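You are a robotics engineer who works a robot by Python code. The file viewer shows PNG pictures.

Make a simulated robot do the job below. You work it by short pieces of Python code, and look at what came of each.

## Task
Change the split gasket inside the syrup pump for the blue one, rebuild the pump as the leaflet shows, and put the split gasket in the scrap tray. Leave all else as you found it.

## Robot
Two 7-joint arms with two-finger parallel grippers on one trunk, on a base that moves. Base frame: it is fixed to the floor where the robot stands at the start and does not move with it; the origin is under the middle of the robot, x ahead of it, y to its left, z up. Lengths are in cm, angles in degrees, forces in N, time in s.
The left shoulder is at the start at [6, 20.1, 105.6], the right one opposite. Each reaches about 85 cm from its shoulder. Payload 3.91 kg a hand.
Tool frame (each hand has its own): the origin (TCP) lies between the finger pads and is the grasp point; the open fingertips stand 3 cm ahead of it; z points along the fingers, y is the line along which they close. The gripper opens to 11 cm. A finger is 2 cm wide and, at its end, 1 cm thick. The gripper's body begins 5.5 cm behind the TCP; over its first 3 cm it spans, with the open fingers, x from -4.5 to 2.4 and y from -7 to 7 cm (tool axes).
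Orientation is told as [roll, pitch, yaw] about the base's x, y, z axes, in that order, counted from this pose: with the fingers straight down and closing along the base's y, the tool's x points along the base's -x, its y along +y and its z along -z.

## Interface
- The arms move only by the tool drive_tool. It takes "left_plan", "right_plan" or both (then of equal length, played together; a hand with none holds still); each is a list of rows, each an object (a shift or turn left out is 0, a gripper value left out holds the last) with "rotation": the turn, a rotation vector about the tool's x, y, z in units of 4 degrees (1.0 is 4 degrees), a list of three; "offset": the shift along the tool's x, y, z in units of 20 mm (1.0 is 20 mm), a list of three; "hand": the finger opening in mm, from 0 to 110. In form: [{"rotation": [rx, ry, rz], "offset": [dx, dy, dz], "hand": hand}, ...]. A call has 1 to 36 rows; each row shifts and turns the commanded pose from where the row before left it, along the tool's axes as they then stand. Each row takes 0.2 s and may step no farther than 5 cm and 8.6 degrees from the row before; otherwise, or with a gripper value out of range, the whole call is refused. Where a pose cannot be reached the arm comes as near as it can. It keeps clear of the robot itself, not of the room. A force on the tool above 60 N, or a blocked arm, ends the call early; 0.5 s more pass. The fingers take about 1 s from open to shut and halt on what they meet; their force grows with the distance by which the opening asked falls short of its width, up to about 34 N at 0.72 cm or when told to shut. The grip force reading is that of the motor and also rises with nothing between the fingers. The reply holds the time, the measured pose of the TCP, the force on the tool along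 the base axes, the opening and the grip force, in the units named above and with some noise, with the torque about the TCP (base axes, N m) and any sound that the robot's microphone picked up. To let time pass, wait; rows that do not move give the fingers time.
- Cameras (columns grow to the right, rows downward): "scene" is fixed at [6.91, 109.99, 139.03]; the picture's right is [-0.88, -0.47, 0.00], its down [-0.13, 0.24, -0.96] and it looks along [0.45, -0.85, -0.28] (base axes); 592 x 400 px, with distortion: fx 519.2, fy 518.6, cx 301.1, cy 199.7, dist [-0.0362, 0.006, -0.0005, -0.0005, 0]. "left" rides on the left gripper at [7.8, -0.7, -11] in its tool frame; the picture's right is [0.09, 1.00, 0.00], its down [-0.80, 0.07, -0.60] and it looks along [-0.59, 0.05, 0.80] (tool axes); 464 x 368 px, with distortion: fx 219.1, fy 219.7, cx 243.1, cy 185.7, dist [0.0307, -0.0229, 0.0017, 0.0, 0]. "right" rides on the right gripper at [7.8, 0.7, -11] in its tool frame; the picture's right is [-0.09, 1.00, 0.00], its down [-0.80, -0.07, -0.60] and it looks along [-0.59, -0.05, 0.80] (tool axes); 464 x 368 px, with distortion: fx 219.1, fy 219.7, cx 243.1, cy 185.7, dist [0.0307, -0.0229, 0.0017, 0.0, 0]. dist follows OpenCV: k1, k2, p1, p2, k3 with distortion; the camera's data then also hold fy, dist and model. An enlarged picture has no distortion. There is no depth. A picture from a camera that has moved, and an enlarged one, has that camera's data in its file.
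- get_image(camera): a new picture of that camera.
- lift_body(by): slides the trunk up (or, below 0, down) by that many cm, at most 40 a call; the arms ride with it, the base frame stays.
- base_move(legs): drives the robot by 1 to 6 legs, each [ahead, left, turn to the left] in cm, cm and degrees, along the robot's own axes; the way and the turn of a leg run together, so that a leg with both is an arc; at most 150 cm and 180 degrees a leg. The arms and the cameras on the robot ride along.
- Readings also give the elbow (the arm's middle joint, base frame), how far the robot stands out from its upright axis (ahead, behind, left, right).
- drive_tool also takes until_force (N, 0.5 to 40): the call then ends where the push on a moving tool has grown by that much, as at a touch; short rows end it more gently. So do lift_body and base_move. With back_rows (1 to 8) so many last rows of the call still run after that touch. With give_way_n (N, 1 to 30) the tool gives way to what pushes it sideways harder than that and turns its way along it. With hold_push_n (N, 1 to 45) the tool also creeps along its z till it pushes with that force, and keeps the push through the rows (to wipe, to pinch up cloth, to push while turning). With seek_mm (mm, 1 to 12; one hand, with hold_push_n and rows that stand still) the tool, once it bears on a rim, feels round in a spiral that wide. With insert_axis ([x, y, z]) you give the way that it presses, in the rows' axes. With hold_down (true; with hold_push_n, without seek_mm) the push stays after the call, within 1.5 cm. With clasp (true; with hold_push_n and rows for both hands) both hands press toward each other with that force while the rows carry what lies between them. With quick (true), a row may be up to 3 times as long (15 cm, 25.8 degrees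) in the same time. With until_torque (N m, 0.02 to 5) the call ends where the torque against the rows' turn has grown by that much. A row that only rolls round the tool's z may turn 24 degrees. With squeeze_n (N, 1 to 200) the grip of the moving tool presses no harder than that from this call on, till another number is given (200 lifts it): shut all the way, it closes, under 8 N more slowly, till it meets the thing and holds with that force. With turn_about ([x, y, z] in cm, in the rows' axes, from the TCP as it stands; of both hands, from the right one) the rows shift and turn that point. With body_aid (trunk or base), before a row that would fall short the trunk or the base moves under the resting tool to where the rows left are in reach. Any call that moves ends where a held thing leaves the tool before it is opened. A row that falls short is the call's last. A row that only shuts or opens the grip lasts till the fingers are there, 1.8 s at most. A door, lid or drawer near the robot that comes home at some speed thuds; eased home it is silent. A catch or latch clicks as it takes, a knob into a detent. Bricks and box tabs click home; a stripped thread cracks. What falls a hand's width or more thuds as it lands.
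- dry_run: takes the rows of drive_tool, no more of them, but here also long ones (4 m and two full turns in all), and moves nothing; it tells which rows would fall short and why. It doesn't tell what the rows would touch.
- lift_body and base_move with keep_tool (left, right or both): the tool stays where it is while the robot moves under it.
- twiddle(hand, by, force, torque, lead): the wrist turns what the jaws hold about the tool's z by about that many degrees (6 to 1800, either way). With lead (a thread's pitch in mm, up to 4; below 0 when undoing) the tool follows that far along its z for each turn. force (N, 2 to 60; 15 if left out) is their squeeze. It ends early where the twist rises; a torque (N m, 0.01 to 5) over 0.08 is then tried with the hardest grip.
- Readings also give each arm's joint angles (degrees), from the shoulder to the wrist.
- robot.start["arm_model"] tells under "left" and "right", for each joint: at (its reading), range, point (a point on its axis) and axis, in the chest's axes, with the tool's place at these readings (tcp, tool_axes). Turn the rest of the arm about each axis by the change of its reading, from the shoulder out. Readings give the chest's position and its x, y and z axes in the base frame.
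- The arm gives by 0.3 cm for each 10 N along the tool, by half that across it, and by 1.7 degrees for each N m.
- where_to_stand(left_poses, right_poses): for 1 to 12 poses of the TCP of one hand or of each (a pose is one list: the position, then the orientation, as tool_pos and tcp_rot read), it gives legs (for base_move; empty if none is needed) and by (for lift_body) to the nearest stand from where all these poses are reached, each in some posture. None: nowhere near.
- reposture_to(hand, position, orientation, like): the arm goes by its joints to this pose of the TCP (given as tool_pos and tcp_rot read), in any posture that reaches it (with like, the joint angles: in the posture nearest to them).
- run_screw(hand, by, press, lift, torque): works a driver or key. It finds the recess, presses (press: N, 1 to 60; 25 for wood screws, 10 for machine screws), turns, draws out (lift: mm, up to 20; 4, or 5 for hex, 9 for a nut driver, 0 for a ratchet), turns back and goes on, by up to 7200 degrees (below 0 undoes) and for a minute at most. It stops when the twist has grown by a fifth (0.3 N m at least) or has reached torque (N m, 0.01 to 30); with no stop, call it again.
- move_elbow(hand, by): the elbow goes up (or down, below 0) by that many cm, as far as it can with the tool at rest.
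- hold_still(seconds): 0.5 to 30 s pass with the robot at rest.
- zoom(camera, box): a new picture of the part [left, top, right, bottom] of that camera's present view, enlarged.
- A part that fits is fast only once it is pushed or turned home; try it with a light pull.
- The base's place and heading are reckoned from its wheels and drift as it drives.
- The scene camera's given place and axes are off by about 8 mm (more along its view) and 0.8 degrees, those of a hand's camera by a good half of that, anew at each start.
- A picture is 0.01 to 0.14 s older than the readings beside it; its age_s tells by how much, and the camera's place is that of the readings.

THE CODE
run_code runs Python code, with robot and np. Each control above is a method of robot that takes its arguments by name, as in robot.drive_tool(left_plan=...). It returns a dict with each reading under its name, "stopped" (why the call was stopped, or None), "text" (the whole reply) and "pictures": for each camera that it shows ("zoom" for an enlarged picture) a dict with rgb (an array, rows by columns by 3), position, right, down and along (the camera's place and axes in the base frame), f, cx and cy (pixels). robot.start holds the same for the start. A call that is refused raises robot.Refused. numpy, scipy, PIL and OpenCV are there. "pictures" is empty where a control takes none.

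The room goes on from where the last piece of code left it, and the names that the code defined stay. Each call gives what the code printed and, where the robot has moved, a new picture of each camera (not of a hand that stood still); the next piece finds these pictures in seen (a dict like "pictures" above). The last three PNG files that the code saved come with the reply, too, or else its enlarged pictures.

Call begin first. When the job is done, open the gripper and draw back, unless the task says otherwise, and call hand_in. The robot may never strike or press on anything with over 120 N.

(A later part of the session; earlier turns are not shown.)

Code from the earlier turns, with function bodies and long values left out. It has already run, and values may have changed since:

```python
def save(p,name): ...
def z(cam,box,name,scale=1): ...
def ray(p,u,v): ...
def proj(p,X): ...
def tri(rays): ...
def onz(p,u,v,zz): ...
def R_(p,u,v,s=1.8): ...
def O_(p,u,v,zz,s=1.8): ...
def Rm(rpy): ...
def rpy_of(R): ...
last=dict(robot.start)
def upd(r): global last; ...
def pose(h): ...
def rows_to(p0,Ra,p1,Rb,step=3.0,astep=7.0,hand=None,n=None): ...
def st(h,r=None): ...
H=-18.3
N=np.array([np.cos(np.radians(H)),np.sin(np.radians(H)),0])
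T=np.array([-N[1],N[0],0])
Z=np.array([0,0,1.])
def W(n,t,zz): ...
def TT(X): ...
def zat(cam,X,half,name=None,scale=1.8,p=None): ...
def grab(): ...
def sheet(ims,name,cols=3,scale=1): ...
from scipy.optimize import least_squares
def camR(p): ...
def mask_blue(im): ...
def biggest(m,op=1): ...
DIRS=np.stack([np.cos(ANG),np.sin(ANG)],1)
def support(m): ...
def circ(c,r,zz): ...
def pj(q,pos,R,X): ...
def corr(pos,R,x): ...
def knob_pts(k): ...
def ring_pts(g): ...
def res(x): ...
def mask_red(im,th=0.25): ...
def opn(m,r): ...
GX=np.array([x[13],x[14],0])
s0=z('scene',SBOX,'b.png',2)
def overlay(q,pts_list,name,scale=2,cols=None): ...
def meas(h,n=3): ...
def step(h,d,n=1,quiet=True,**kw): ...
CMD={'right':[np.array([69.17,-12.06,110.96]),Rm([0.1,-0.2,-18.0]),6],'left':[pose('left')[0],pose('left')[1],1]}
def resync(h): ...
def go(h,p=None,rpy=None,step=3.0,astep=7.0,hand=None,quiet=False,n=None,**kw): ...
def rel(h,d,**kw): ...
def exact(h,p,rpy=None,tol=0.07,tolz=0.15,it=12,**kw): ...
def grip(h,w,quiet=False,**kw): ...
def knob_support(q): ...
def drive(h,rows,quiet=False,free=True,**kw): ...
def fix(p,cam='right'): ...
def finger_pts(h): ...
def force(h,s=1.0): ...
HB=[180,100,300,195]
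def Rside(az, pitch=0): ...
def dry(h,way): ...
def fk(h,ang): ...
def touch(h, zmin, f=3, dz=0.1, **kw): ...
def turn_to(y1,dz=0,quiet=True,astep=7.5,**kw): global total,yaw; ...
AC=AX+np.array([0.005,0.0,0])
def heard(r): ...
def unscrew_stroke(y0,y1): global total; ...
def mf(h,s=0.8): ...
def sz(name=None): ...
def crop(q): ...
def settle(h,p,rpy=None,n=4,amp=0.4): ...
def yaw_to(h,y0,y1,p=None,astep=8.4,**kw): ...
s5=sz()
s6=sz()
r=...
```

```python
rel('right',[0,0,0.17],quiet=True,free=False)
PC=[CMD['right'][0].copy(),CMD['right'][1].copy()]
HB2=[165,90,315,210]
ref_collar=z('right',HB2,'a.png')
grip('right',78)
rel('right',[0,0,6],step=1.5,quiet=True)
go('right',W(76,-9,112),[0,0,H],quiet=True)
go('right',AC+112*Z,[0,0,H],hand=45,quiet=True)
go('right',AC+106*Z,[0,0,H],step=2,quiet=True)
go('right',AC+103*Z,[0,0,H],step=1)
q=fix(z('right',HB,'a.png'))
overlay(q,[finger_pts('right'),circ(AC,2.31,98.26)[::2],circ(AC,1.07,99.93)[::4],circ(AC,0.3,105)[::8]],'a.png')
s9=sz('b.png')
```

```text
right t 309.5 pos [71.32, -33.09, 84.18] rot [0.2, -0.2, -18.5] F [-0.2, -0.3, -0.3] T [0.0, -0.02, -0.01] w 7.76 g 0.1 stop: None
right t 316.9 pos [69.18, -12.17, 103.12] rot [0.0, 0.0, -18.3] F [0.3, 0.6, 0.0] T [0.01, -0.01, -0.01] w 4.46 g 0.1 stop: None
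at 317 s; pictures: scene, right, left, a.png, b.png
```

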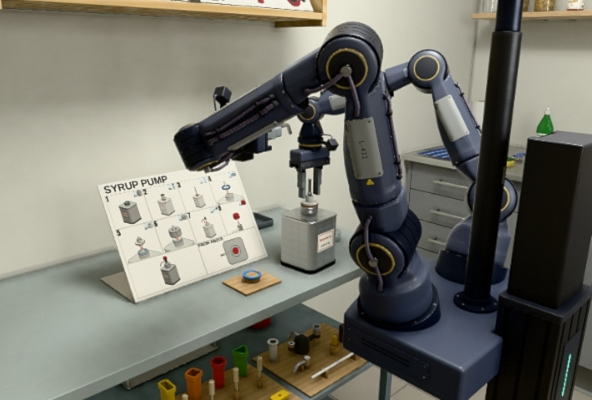

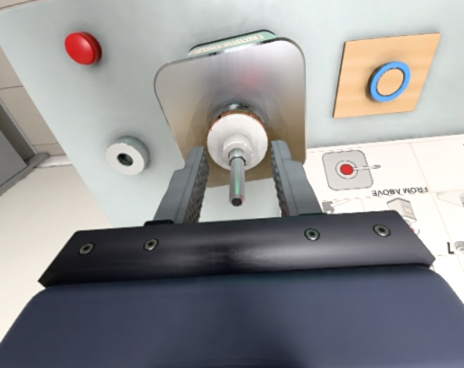

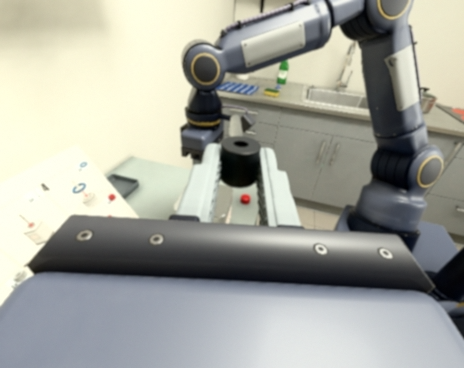

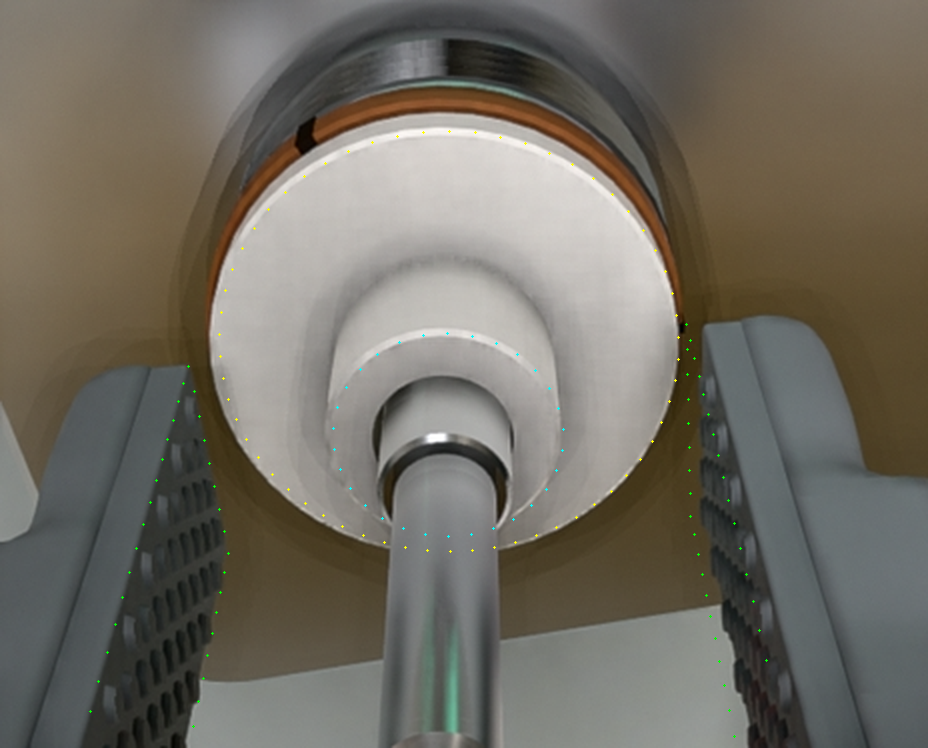

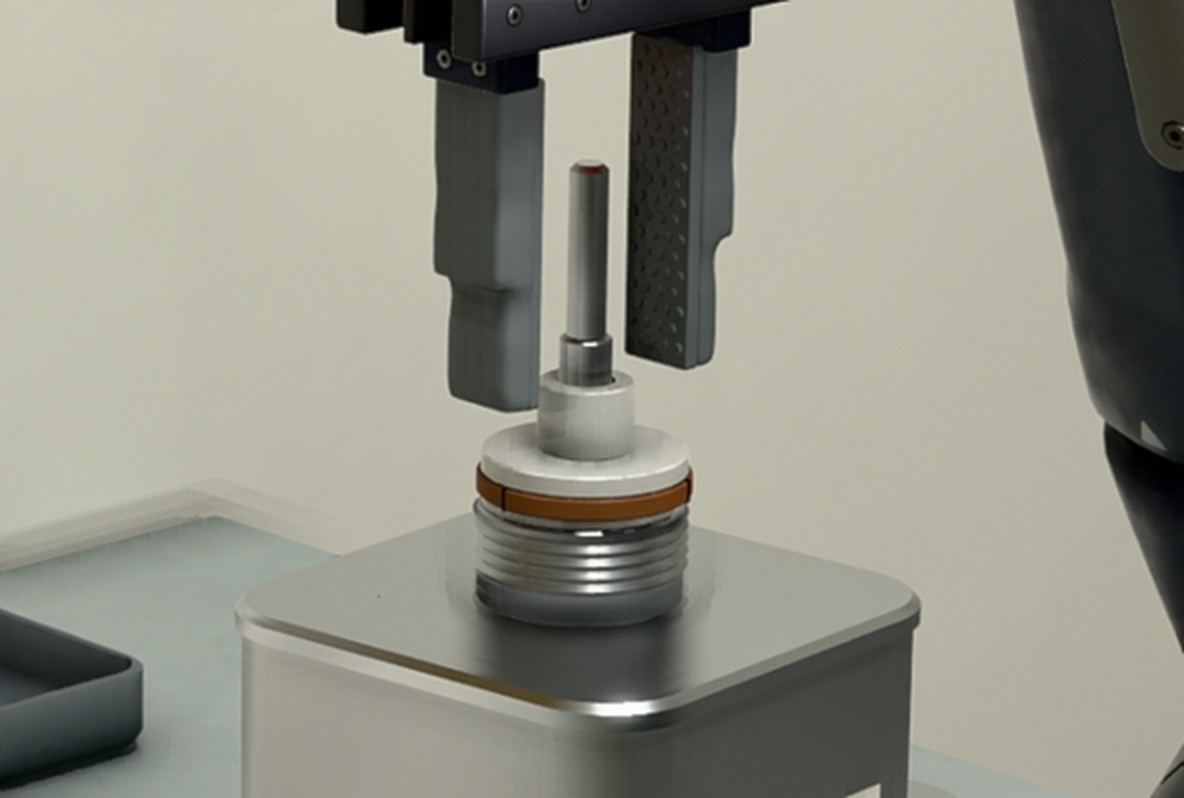

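```python
go('right',AC-0.06*T+101.5*Z,[0,0,H],step=0.5,hand=36)
grip('right',0,squeeze_n=20); print(mf('right'))
GP=[CMD['right'][0].copy(),CMD['right'][1].copy()]
ref_guide=z('right',HB,'a.png')
r=rel('right',[0,0,1.6],step=0.3,until_force=5)
s9=sz('b.png')
q=z('right',HB,'c.png')
```

```text
right t 317.9 pos [69.31, -12.04, 101.48] rot [-0.1, 0.1, -18.3] F [-0.3, -0.6, -0.3] T [-0.03, -0.02, -0.01] w 3.57 g 0.0 stop: None
right t 320.0 pos [69.22, -12.11, 101.52] rot [0.1, -0.1, -18.3] F [1.0, 0.4, 0.4] T [0.01, 0.0, -0.02] w 2.09 g 19.5 stop: None
[0.51 0.62 0.9 ]
right t 322.5 pos [69.19, -12.36, 103.18] rot [0.1, -0.1, -18.3] F [0.1, 0.2, 0.7] T [0.04, 0.03, 0.01] w 2.09 g 19.6 stop: None
at 322 s; pictures: scene, right, a.png, b.png, c.png
```

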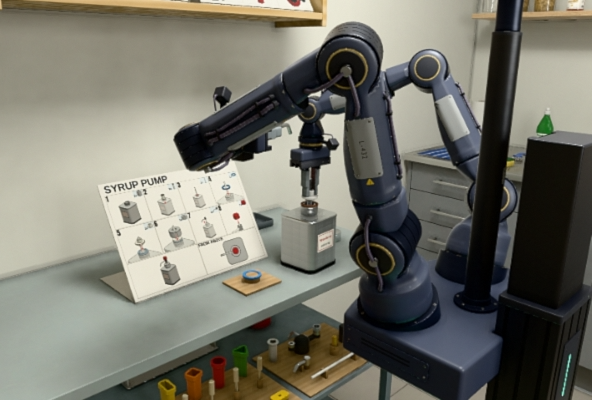

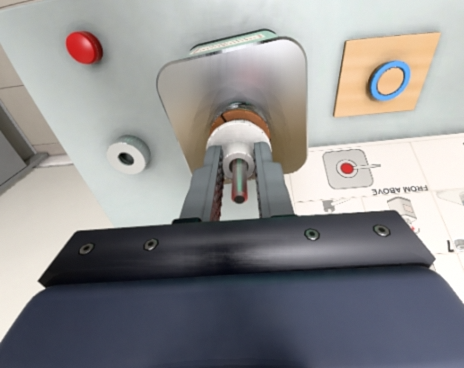

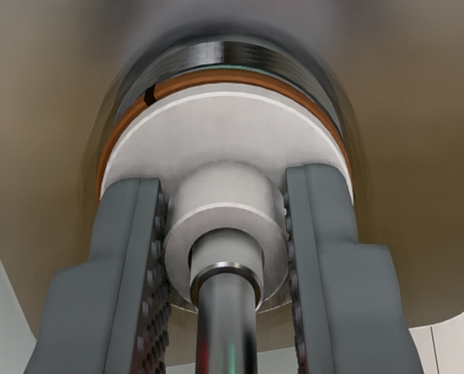

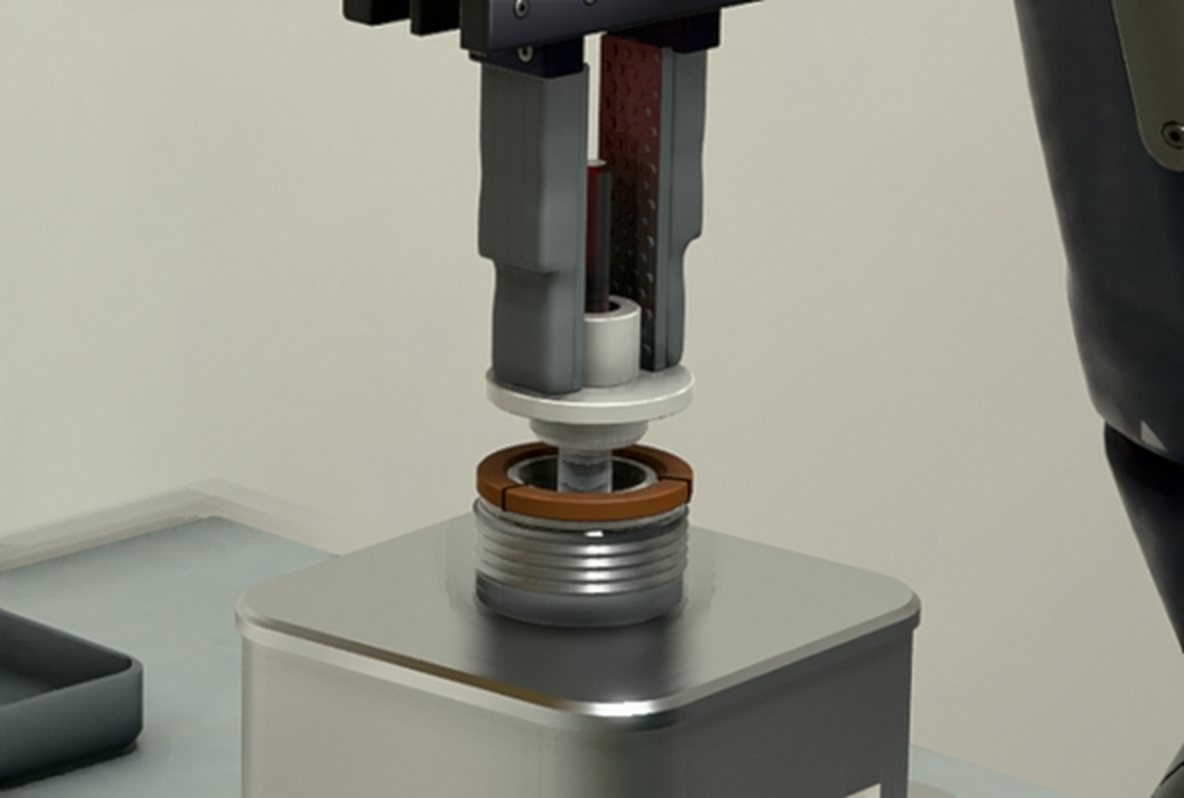

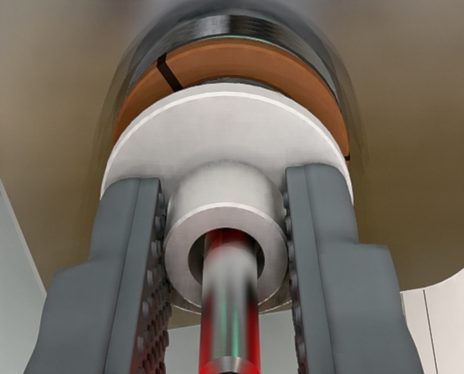

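```python
r=rel('right',[0,0,9],step=0.8,until_force=5)
s10=sz('b.png')
if not r['stopped']:
    go('right',W(69.8,-9,112),[0,0,H],quiet=True)
    go('right',W(69.8,-9,92),[0,0,H],quiet=True)
    go('right',W(69.8,-9,85.7),[0,0,H],step=1.5)
    log=touch('right',83.5,2.5,0.12)
```

```text
right t 326.5 pos [69.19, -12.18, 112.0] rot [0.0, -0.1, -18.3] F [0.1, -0.4, -0.6] T [-0.03, 0.03, 0.01] w 2.09 g 19.6 stop: None
right t 332.2 pos [63.62, -30.37, 85.65] rot [0.1, 0.0, -18.3] F [1.0, -0.5, 0.2] T [-0.01, -0.01, 0.02] w 2.09 g 19.0 stop: None
[(84.98, 1.1), (84.86, 1.2), (84.74, 1.1), (84.62, 0.1), (84.5, 0.8), (84.38, 0.1), (84.26, 2.2), (84.14, 6.7)]
right t 341.1 pos [63.51, -30.51, 84.44] rot [0.1, -0.1, -18.3] F [0.0, 2.0, 5.9] T [0.0, 0.09, -0.01] w 2.09 g 20.1 stop: None
at 341 s; pictures: scene, right, b.png
```

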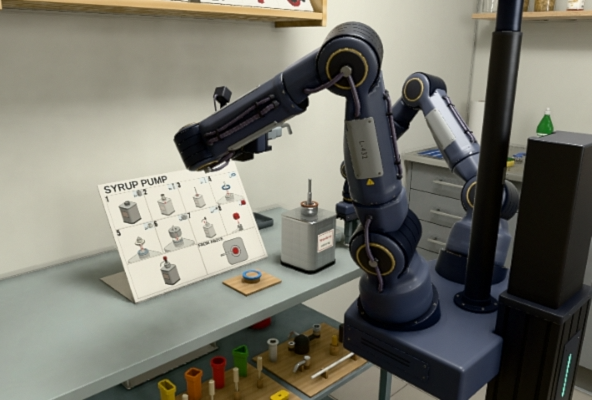

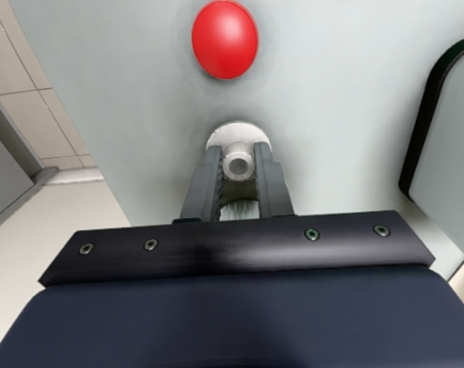

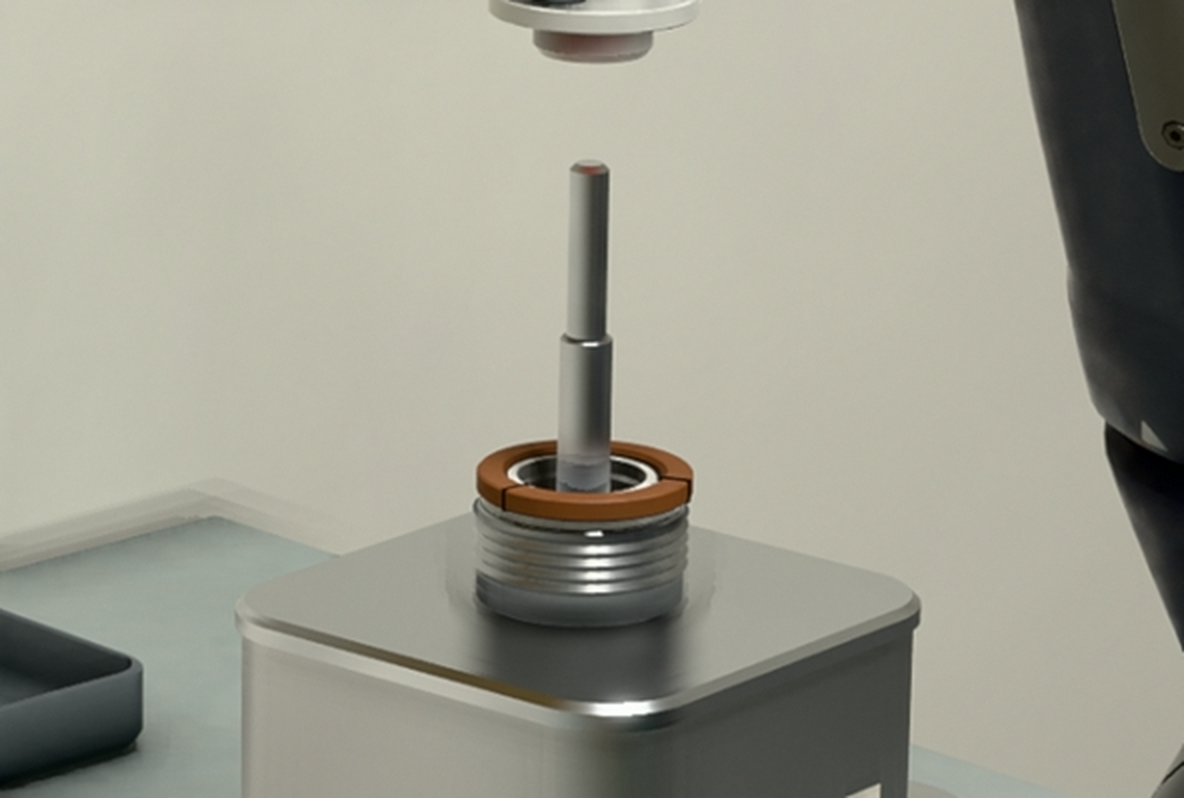

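```python
rel('right',[0,0,0.18],quiet=True,free=False)
PG=[CMD['right'][0].copy(),CMD['right'][1].copy()]
ref_guide2=z('right',HB,'a.png')
grip('right',40)
rel('right',[0,0,5],step=1.2,quiet=True)
z('right',[140,30,340,190],'c.png')
go('right',W(69.8,-9,112),[0,0,H],quiet=True)
go('right',AC+112*Z,[0,0,H],hand=64,quiet=True)
go('right',AC+106*Z,[0,0,H],step=2,quiet=True)
go('right',AC+102*Z,[0,0,H],step=1,quiet=True)
go('right',AC+100.6*Z,[0,0,H],step=0.5,until_force=4)
q=fix(z('right',[170,95,310,205],'a.png'))
overlay(q,[finger_pts('right'),circ(AC,2.4,97.87)[::2],circ(AC,1.68,97.87)[::3]],'a.png')
s9=sz('b.png')
```

```text
right t 343.0 pos [63.42, -30.5, 84.37] rot [0.0, 0.0, -18.3] F [-0.2, 0.3, 1.5] T [-0.01, 0.0, -0.02] w 4.02 g 0.1 stop: None
right t 352.7 pos [69.24, -12.19, 100.55] rot [0.0, 0.0, -18.3] F [-0.4, -1.1, -0.7] T [0.0, 0.03, 0.0] w 6.42 g 0.1 stop: None
at 353 s; pictures: scene, right, left, c.png, a.png, b.png
```

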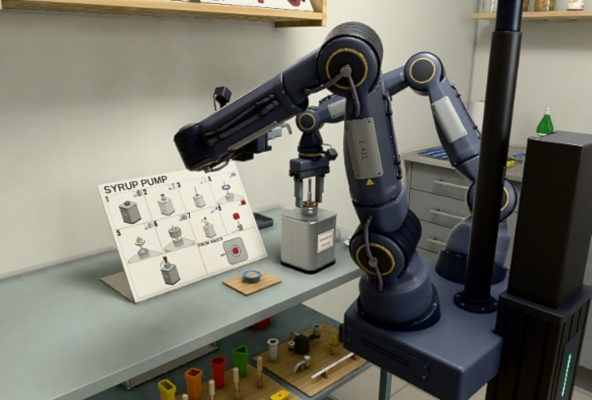

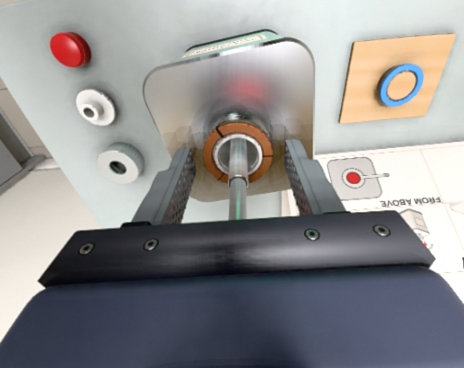

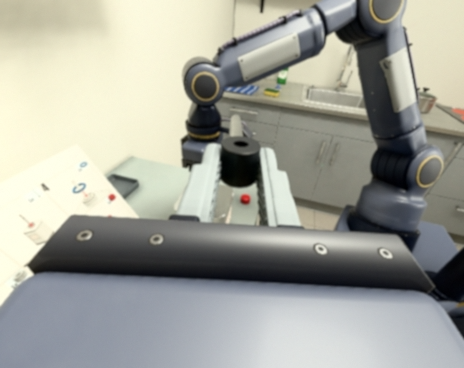

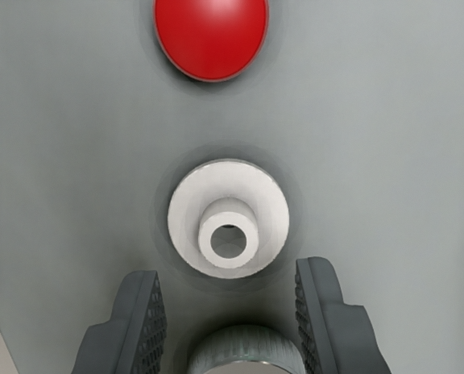

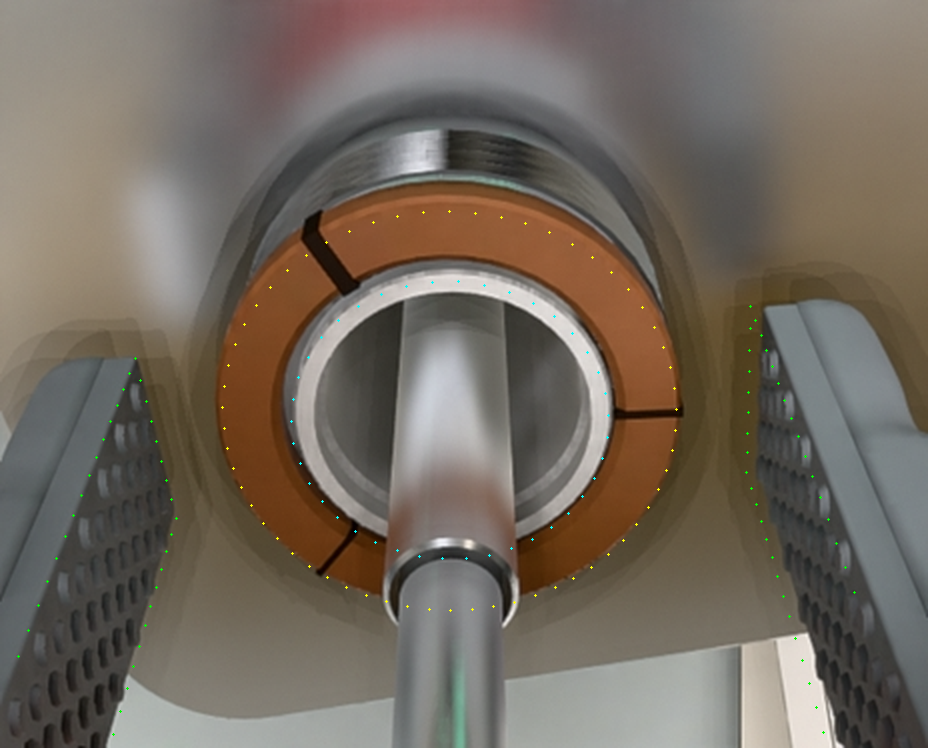

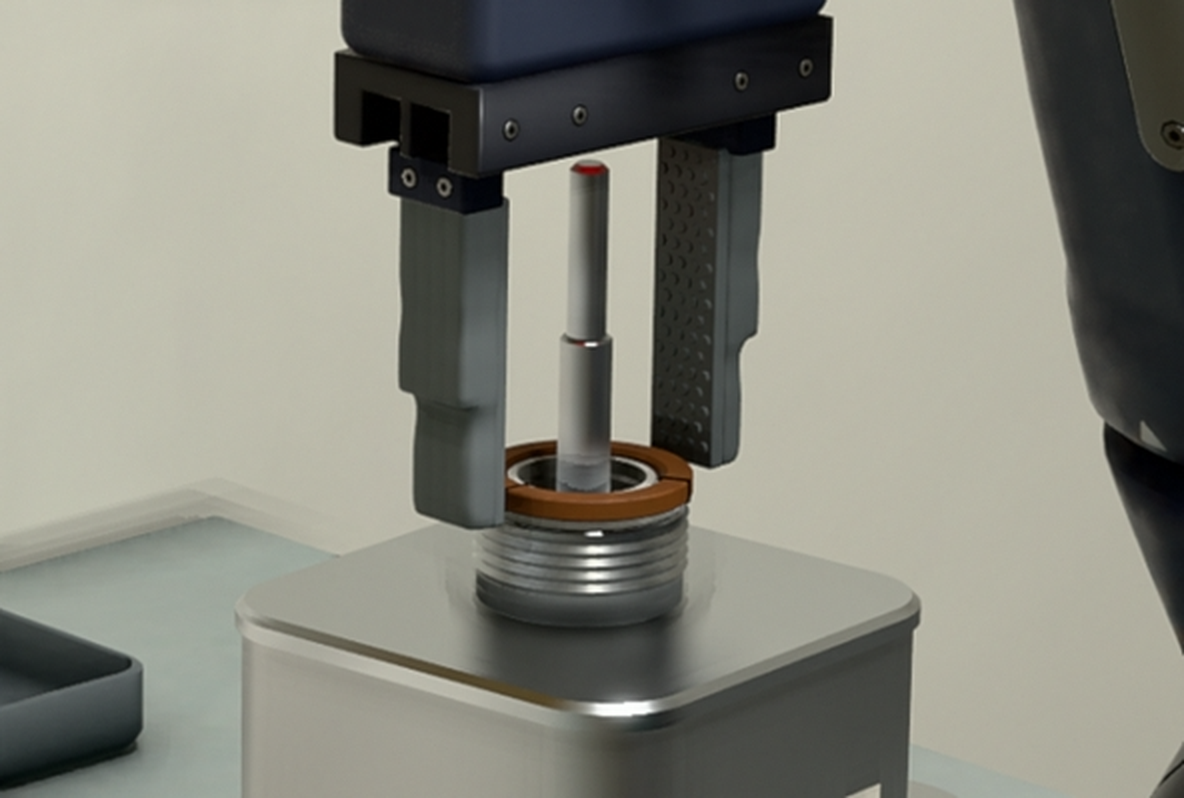

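```python
go('right',AC-0.07*T-0.06*N+100.45*Z,[0,0,H],n=2,free=False,hand=56)
grip('right',0,squeeze_n=12); print(mf('right'))
SP=[CMD['right'][0].copy(),CMD['right'][1].copy()]
GB=[170,95,310,205]
ref_split=z('right',GB,'a.png')
r=rel('right',[0,0,1.2],step=0.2,until_force=4)
s9=sz('b.png')
q=fix(z('right',GB,'c.png'))
```

```text
right t 354.5 pos [69.1, -12.33, 100.45] rot [0.0, 0.3, -18.3] F [-0.2, 0.7, -0.3] T [-0.01, -0.03, 0.02] w 5.62 g 0.0 stop: None
right t 356.2 pos [69.14, -12.33, 100.48] rot [0.1, 0.3, -18.3] F [-0.9, -0.4, 2.9] T [0.02, 0.02, 0.02] w 4.82 g 10.4 stop: None
[-1.13  0.04  2.51]
right t 358.8 pos [69.04, -12.2, 101.59] rot [0.1, 0.2, -18.3] F [-0.6, -0.4, 0.3] T [0.0, 0.0, -0.02] w 4.82 g 10.0 stop: None
at 359 s; pictures: scene, right, a.png, b.png, c.png
```

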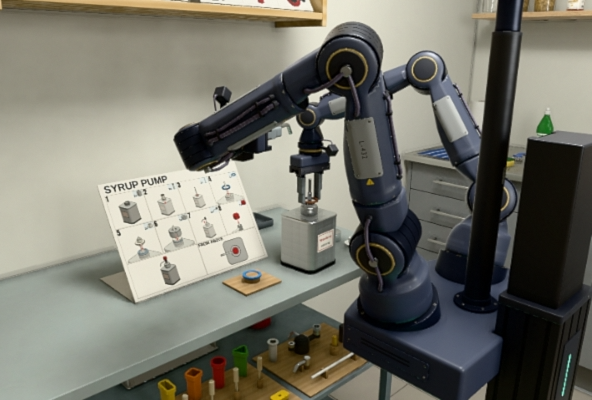

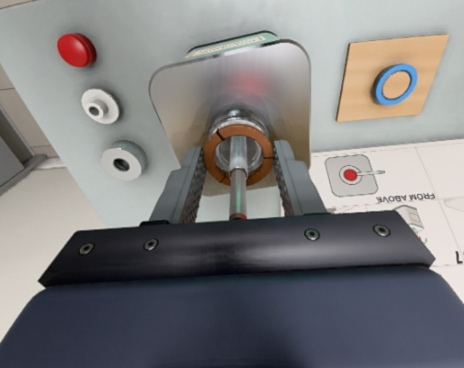

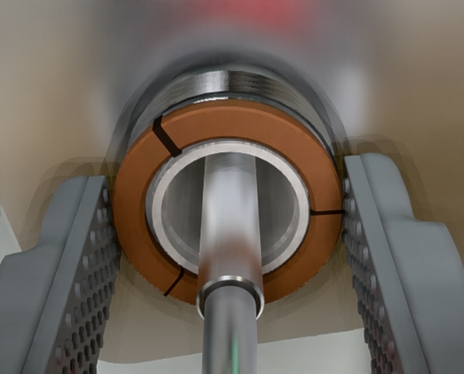

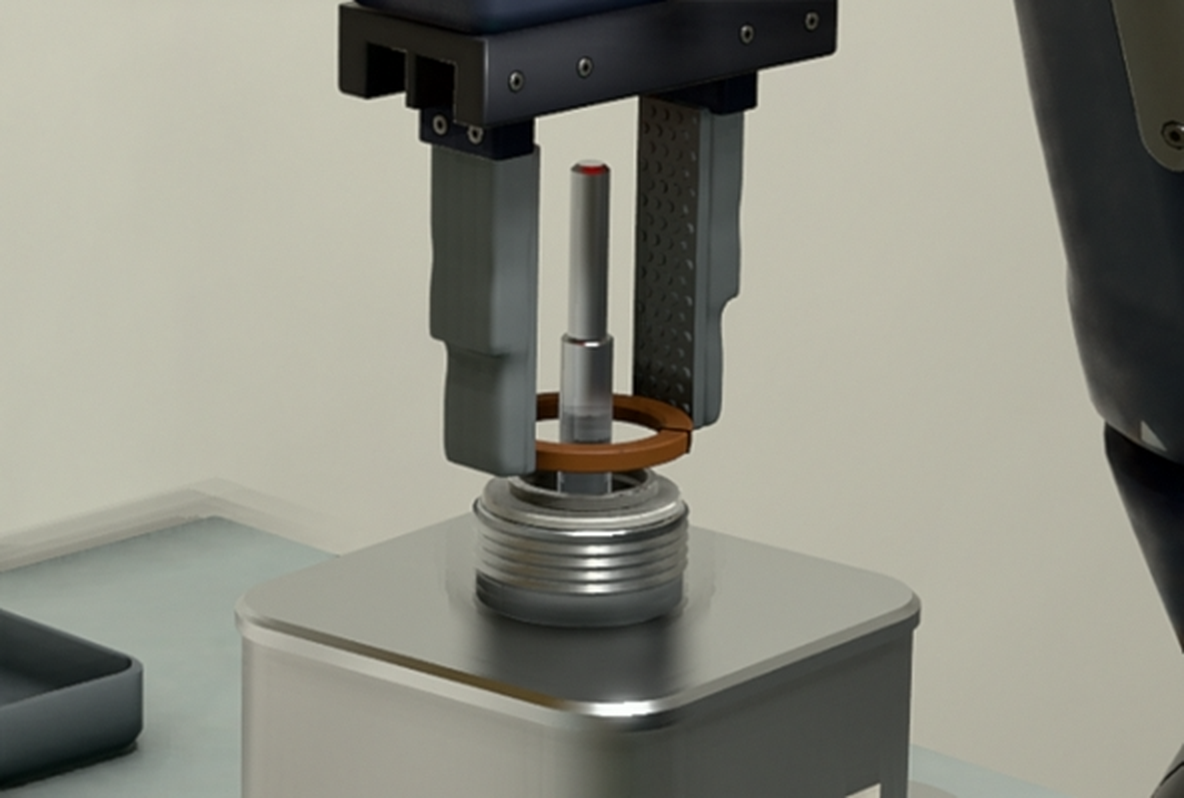

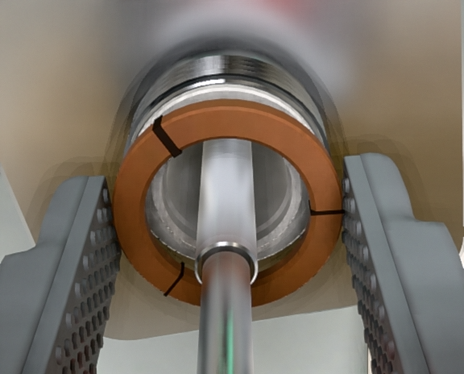

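```python
r=rel('right',[0,0,9.5],step=0.9,until_force=4)
s11=sz('b.png')
if not r['stopped']:
    go('right',W(74,-9,111),[0,0,H],quiet=True,step=2.5)
    go('right',W(85,-9,96),[0,0,H],quiet=True,step=2.5)
    go('right',W(85,-9,84.2),[0,0,H],step=1.5)
    log=touch('right',82.3,2.5,0.12)
    print(last['chest position'])
    q=fix(z('right',GB,'c.png'))
```

```text
right t 362.9 pos [69.13, -12.04, 111.01] rot [0.1, 0.3, -18.3] F [-0.6, 0.4, -0.3] T [-0.03, -0.01, -0.01] w 4.82 g 10.0 stop: None
right t 369.5 pos [78.01, -35.45, 84.22] rot [-0.2, -0.1, -18.3] F [-0.2, -0.4, -1.0] T [0.03, 0.02, 0.02] w 4.82 g 10.1 stop: None
[(83.6, -0.4), (83.48, -1.1), (83.36, -0.5), (83.24, -0.5), (83.12, -0.6), (83.0, 0.7), (82.88, 1.4), (82.76, 5.8)]
right t 376.6 pos [77.85, -35.42, 82.95] rot [0.0, -0.2, -18.3] F [-0.5, -0.4, 6.1] T [0.1, 0.03, 0.0] w 4.82 g 9.8 stop: None
[22.89, 7.7, 105.99]
at 377 s; pictures: scene, right, left, b.png, c.png
```

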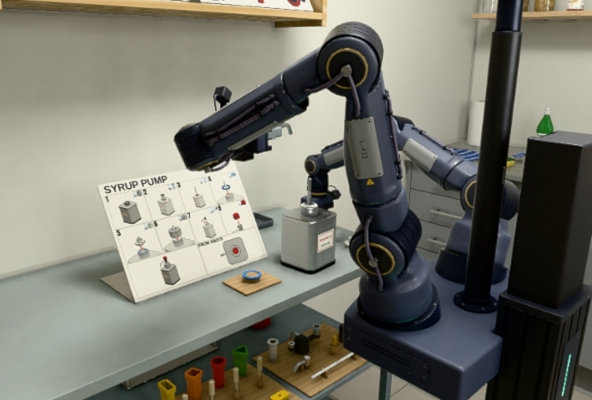

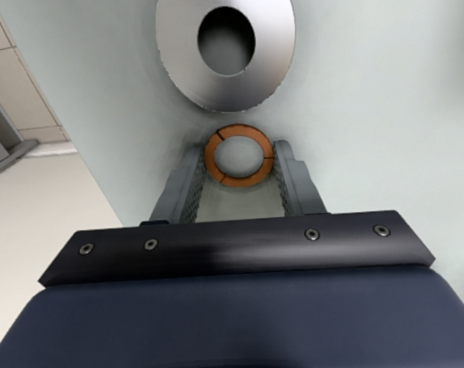

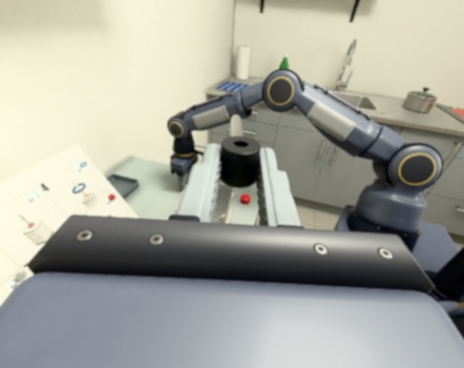

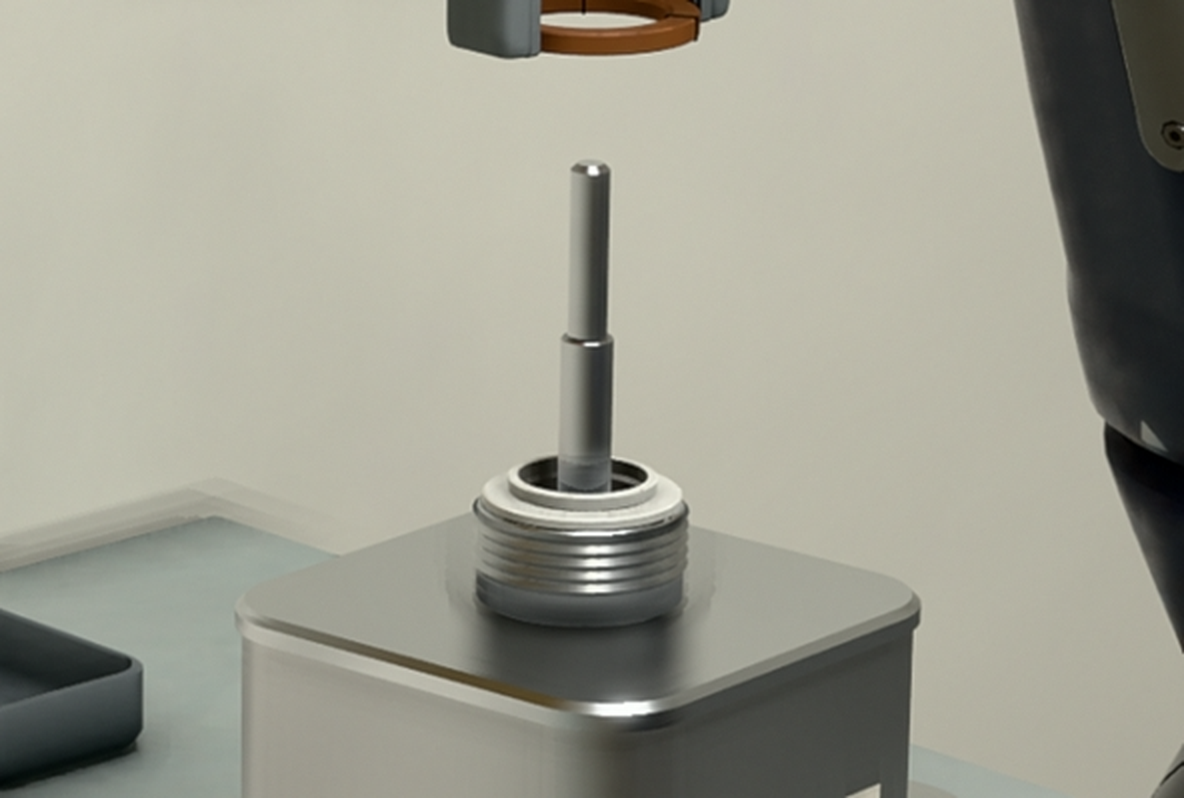

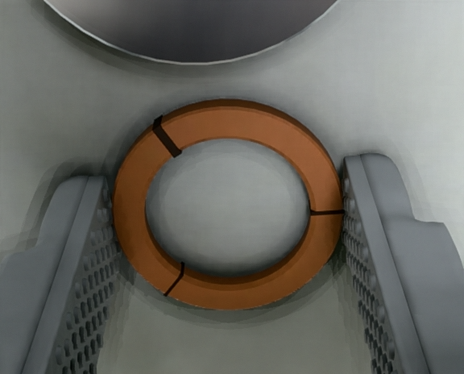

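```python
rel('right',[0,0,0.22],quiet=True,free=False)
PS=[CMD['right'][0].copy(),CMD['right'][1].copy()]
grip('right',64)
rel('right',[0,0,5],step=1.2,quiet=True)
go('right',W(80,-9,100),[0,0,H],quiet=True)
go('right',W(70,-6,114),[0,0,H],quiet=True)
go('left',W(50,53,124),Rside(H-65),step=2.5)
print(fk('left',last['left_joint angles']))
go('right',W(70,30,113),[0,0,H],quiet=True)
go('right',GX+95*Z,[0,0,H])
print(fk('right',last['right_joint angles']))
go('right',GX+90*Z,[0,0,H],step=1.5)
q=fix(z('right',[170,70,310,180],'a.png'))
overlay(q,[finger_pts('right'),circ(GX,2.42,82.8)[::2],circ(GX,1.72,82.8)[::3]],'a.png')
qb1=q
```

```text
right t 378.4 pos [78.07, -35.35, 83.01] rot [0.1, 0.0, -18.3] F [-0.6, -0.6, 2.0] T [0.03, 0.06, 0.01] w 6.45 g 0.0 stop: None
left t 387.3 pos [64.18, 34.59, 124.09] rot [-102.1, 89.8, -5.5] F [0.5, -0.9, 0.4] T [-0.02, 0.01, -0.01] w 2.43 g 34.4 stop: None
[array([25.12, 29.19, 90.83]), array([ 25.11,  34.73, 105.95]), array([ 22.65,  40.53, 113.89]), array([ 16.9 ,  54.08, 132.42]), array([ 24.72,  59.71, 129.79]), array([ 41.34,  71.67, 124.21]), array([ 44.29,  65.32, 124.22]), array([ 49.97,  53.08, 124.26])]
right t 392.2 pos [75.99, 6.64, 94.93] rot [-0.1, -0.1, -18.2] F [0.3, -0.1, 0.9] T [0.01, -0.03, 0.01] w 6.45 g 0.1 stop: None
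[array([2.525e+01, 6.000e-02, 9.091e+01]), array([ 25.26,  -5.43, 106.03]), array([ 32.32,  -0.93, 111.75]), array([ 48.8 ,   9.57, 125.09]), array([ 55.61,  16.2 , 122.  ]), array([ 70.06,  30.28, 115.45]), array([ 70.07,  30.27, 108.45]), array([70.09, 30.25, 94.95])]
right t 393.5 pos [76.04, 6.57, 89.99] rot [-0.1, -0.1, -18.2] F [0.6, 0.2, -1.1] T [0.02, -0.02, 0.0] w 6.45 g 0.0 stop: None
at 393 s; pictures: scene, right, left, a.png
```

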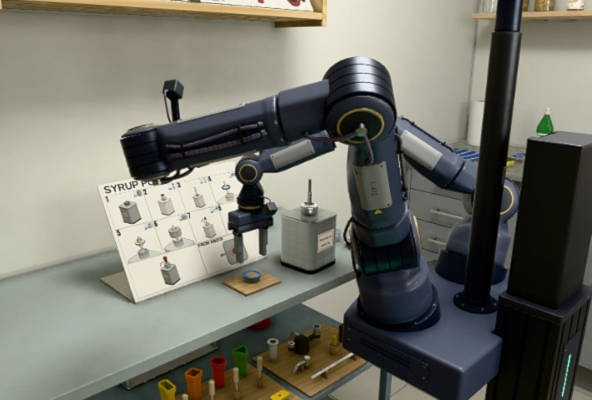

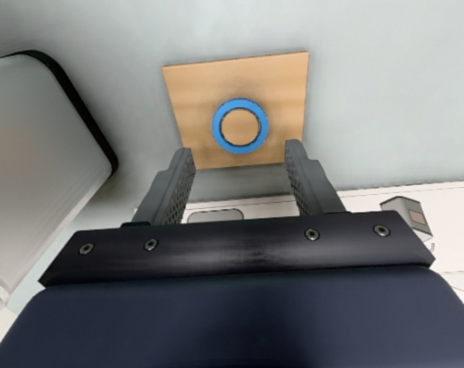

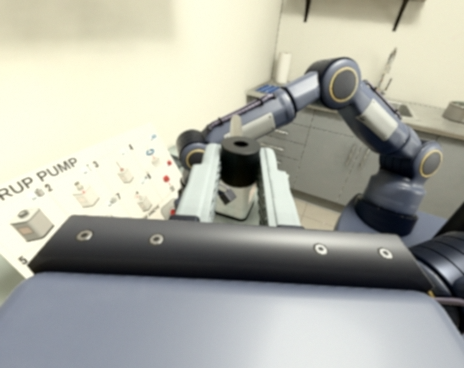

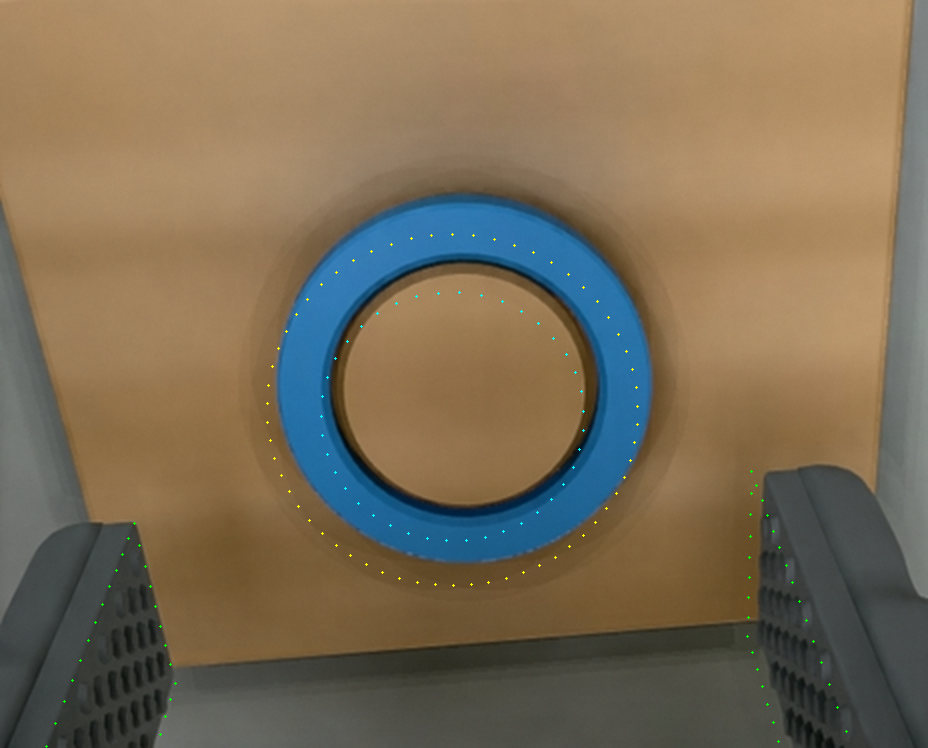

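```python
def fit_ring(qs,g0,r=None,th=0.5):
    S=[support(biggest(mask_blue(q['rgb']))) for q in qs]
    def rr(g):
        rad=g[3] if r is None else r
        P=np.vstack([circ(g[:2],rad,g[2]-0.05),circ(g[:2],rad,g[2]-th)])
        return np.concatenate([(pj(q,np.array(q['position']),camR(q),P)@DIRS.T).max(0)-s for q,s in zip(qs,S)]+[[1e-3*(g[3]-2.42)]])
    s=least_squares(rr,np.r_[g0,2.42]); return s.x,np.sqrt(np.mean(s.fun**2))
go('right',GX+87*Z-0.2*N+0.1*T,[0,0,H],step=1)
qb2=fix(z('right',[170,85,310,195],'a.png'))
for qs,r_ in [([qb1,qb2],None),([qb1],2.42),([qb2],2.42),([qb1,qb2],2.42)]:
    g,e=fit_ring(qs,[GX[0],GX[1],82.6],r_); print(g.round(2),TT(g[:3]),round(e,2))
PBOX=[205,235,301,300]
sp=z('scene',PBOX,'b.png',2)
```

```text
right t 394.8 pos [75.93, 6.87, 86.93] rot [-0.1, -0.1, -18.2] F [-0.5, 0.2, -0.7] T [0.0, -0.02, -0.02] w 6.45 g 0.1 stop: None
[75.54  6.95 83.22  2.35] [69.53 30.32 83.22] 0.76
[75.71  6.89 82.77  2.42] [69.71 30.32 82.77] 0.35
[75.77  6.83 82.7   2.42] [69.79 30.28 82.7 ] 0.37
[75.73  6.86 82.75  2.42] [69.75 30.3  82.75] 0.98
at 395 s; pictures: scene, right, a.png, b.png
```

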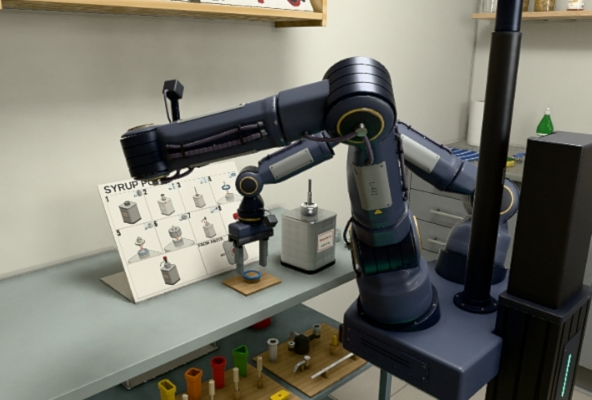

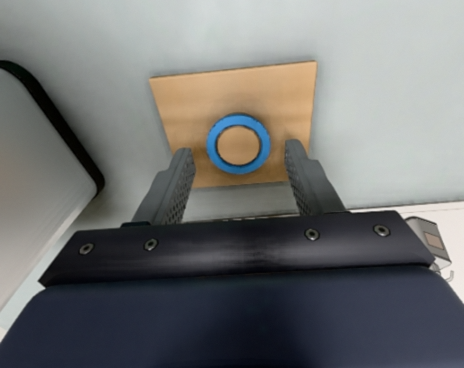

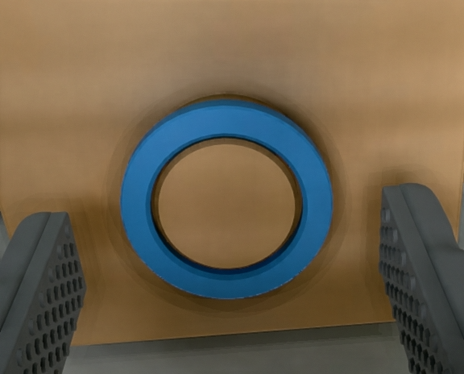

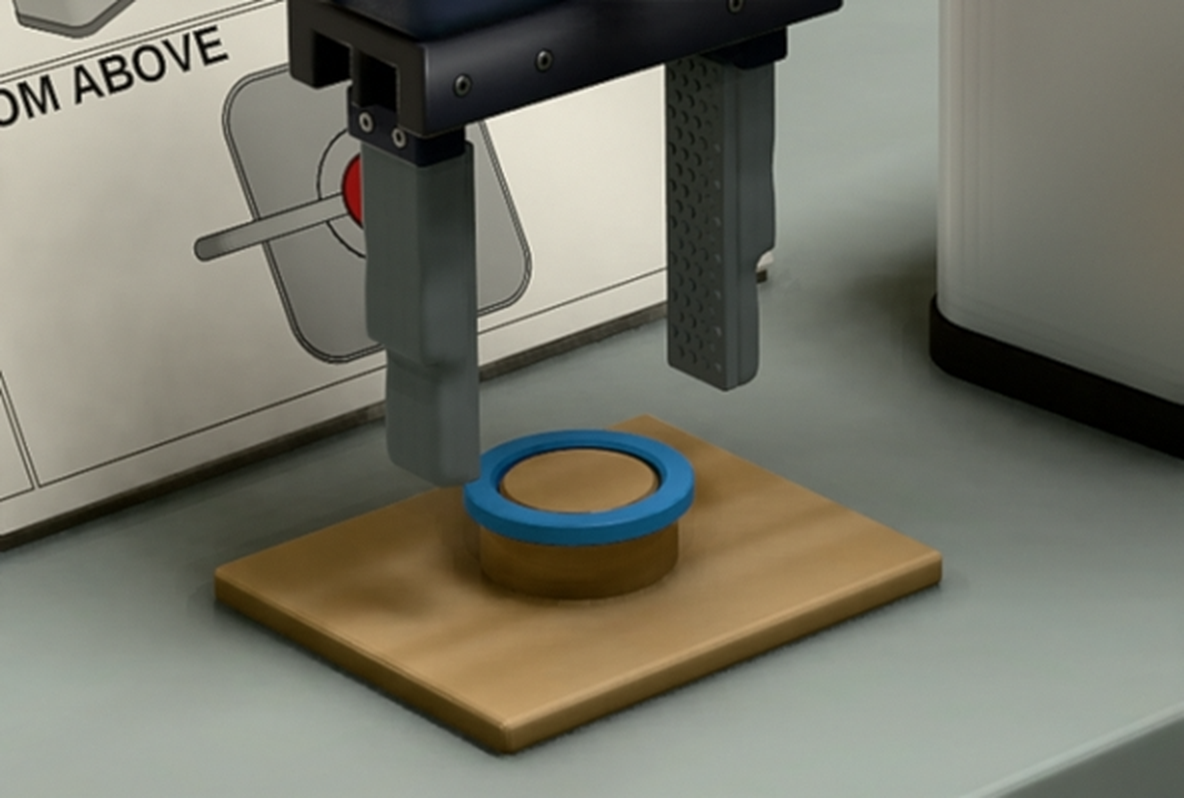

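```python
go('right',W(69.77,30.23,85.22),[0,0,H],step=0.4,hand=58,until_force=4)
qb3=fix(z('right',GB,'a.png'))
print(fit_ring([qb3],[GX[0],GX[1],82.6],2.42)[0]-np.r_[CMD['right'][0],0])
grip('right',0,squeeze_n=14); print(mf('right'))
r=rel('right',[0,0,1.2],step=0.2,until_force=4)
qb4=fix(z('right',GB,'a.png'))
print(fit_ring([qb4],[GX[0],GX[1],83.8],2.42)[0]-np.r_[CMD['right'][0],0])
sp=z('scene',PBOX,'b.png',2)
sheet([ref_split['rgb'],qb4['rgb'],(ref_split['rgb']//2+qb4['rgb']//2)],'a.png')
```

```text
right t 396.3 pos [75.74, 6.74, 85.0] rot [-0.2, 0.1, -18.2] F [-0.2, -0.2, 1.7] T [0.01, -0.02, -0.01] w 5.85 g 0.1 stop: None
[ 0.10008227  0.1402617  -2.44265726  2.42      ]
right t 398.2 pos [76.0, 6.73, 85.18] rot [-0.1, -0.1, -18.3] F [-0.1, -0.1, 0.1] T [-0.02, -0.02, 0.0] w 4.77 g 12.9 stop: None
[ 0.03 -0.1  -0.01]
right t 400.8 pos [75.85, 6.79, 86.28] rot [-0.1, -0.1, -18.2] F [-0.2, 0.9, -0.3] T [0.0, 0.02, -0.01] w 4.77 g 12.8 stop: None
[-0.01593134  0.06527767 -2.44884327  2.42      ]
at 401 s; pictures: scene, right, b.png, a.png
```

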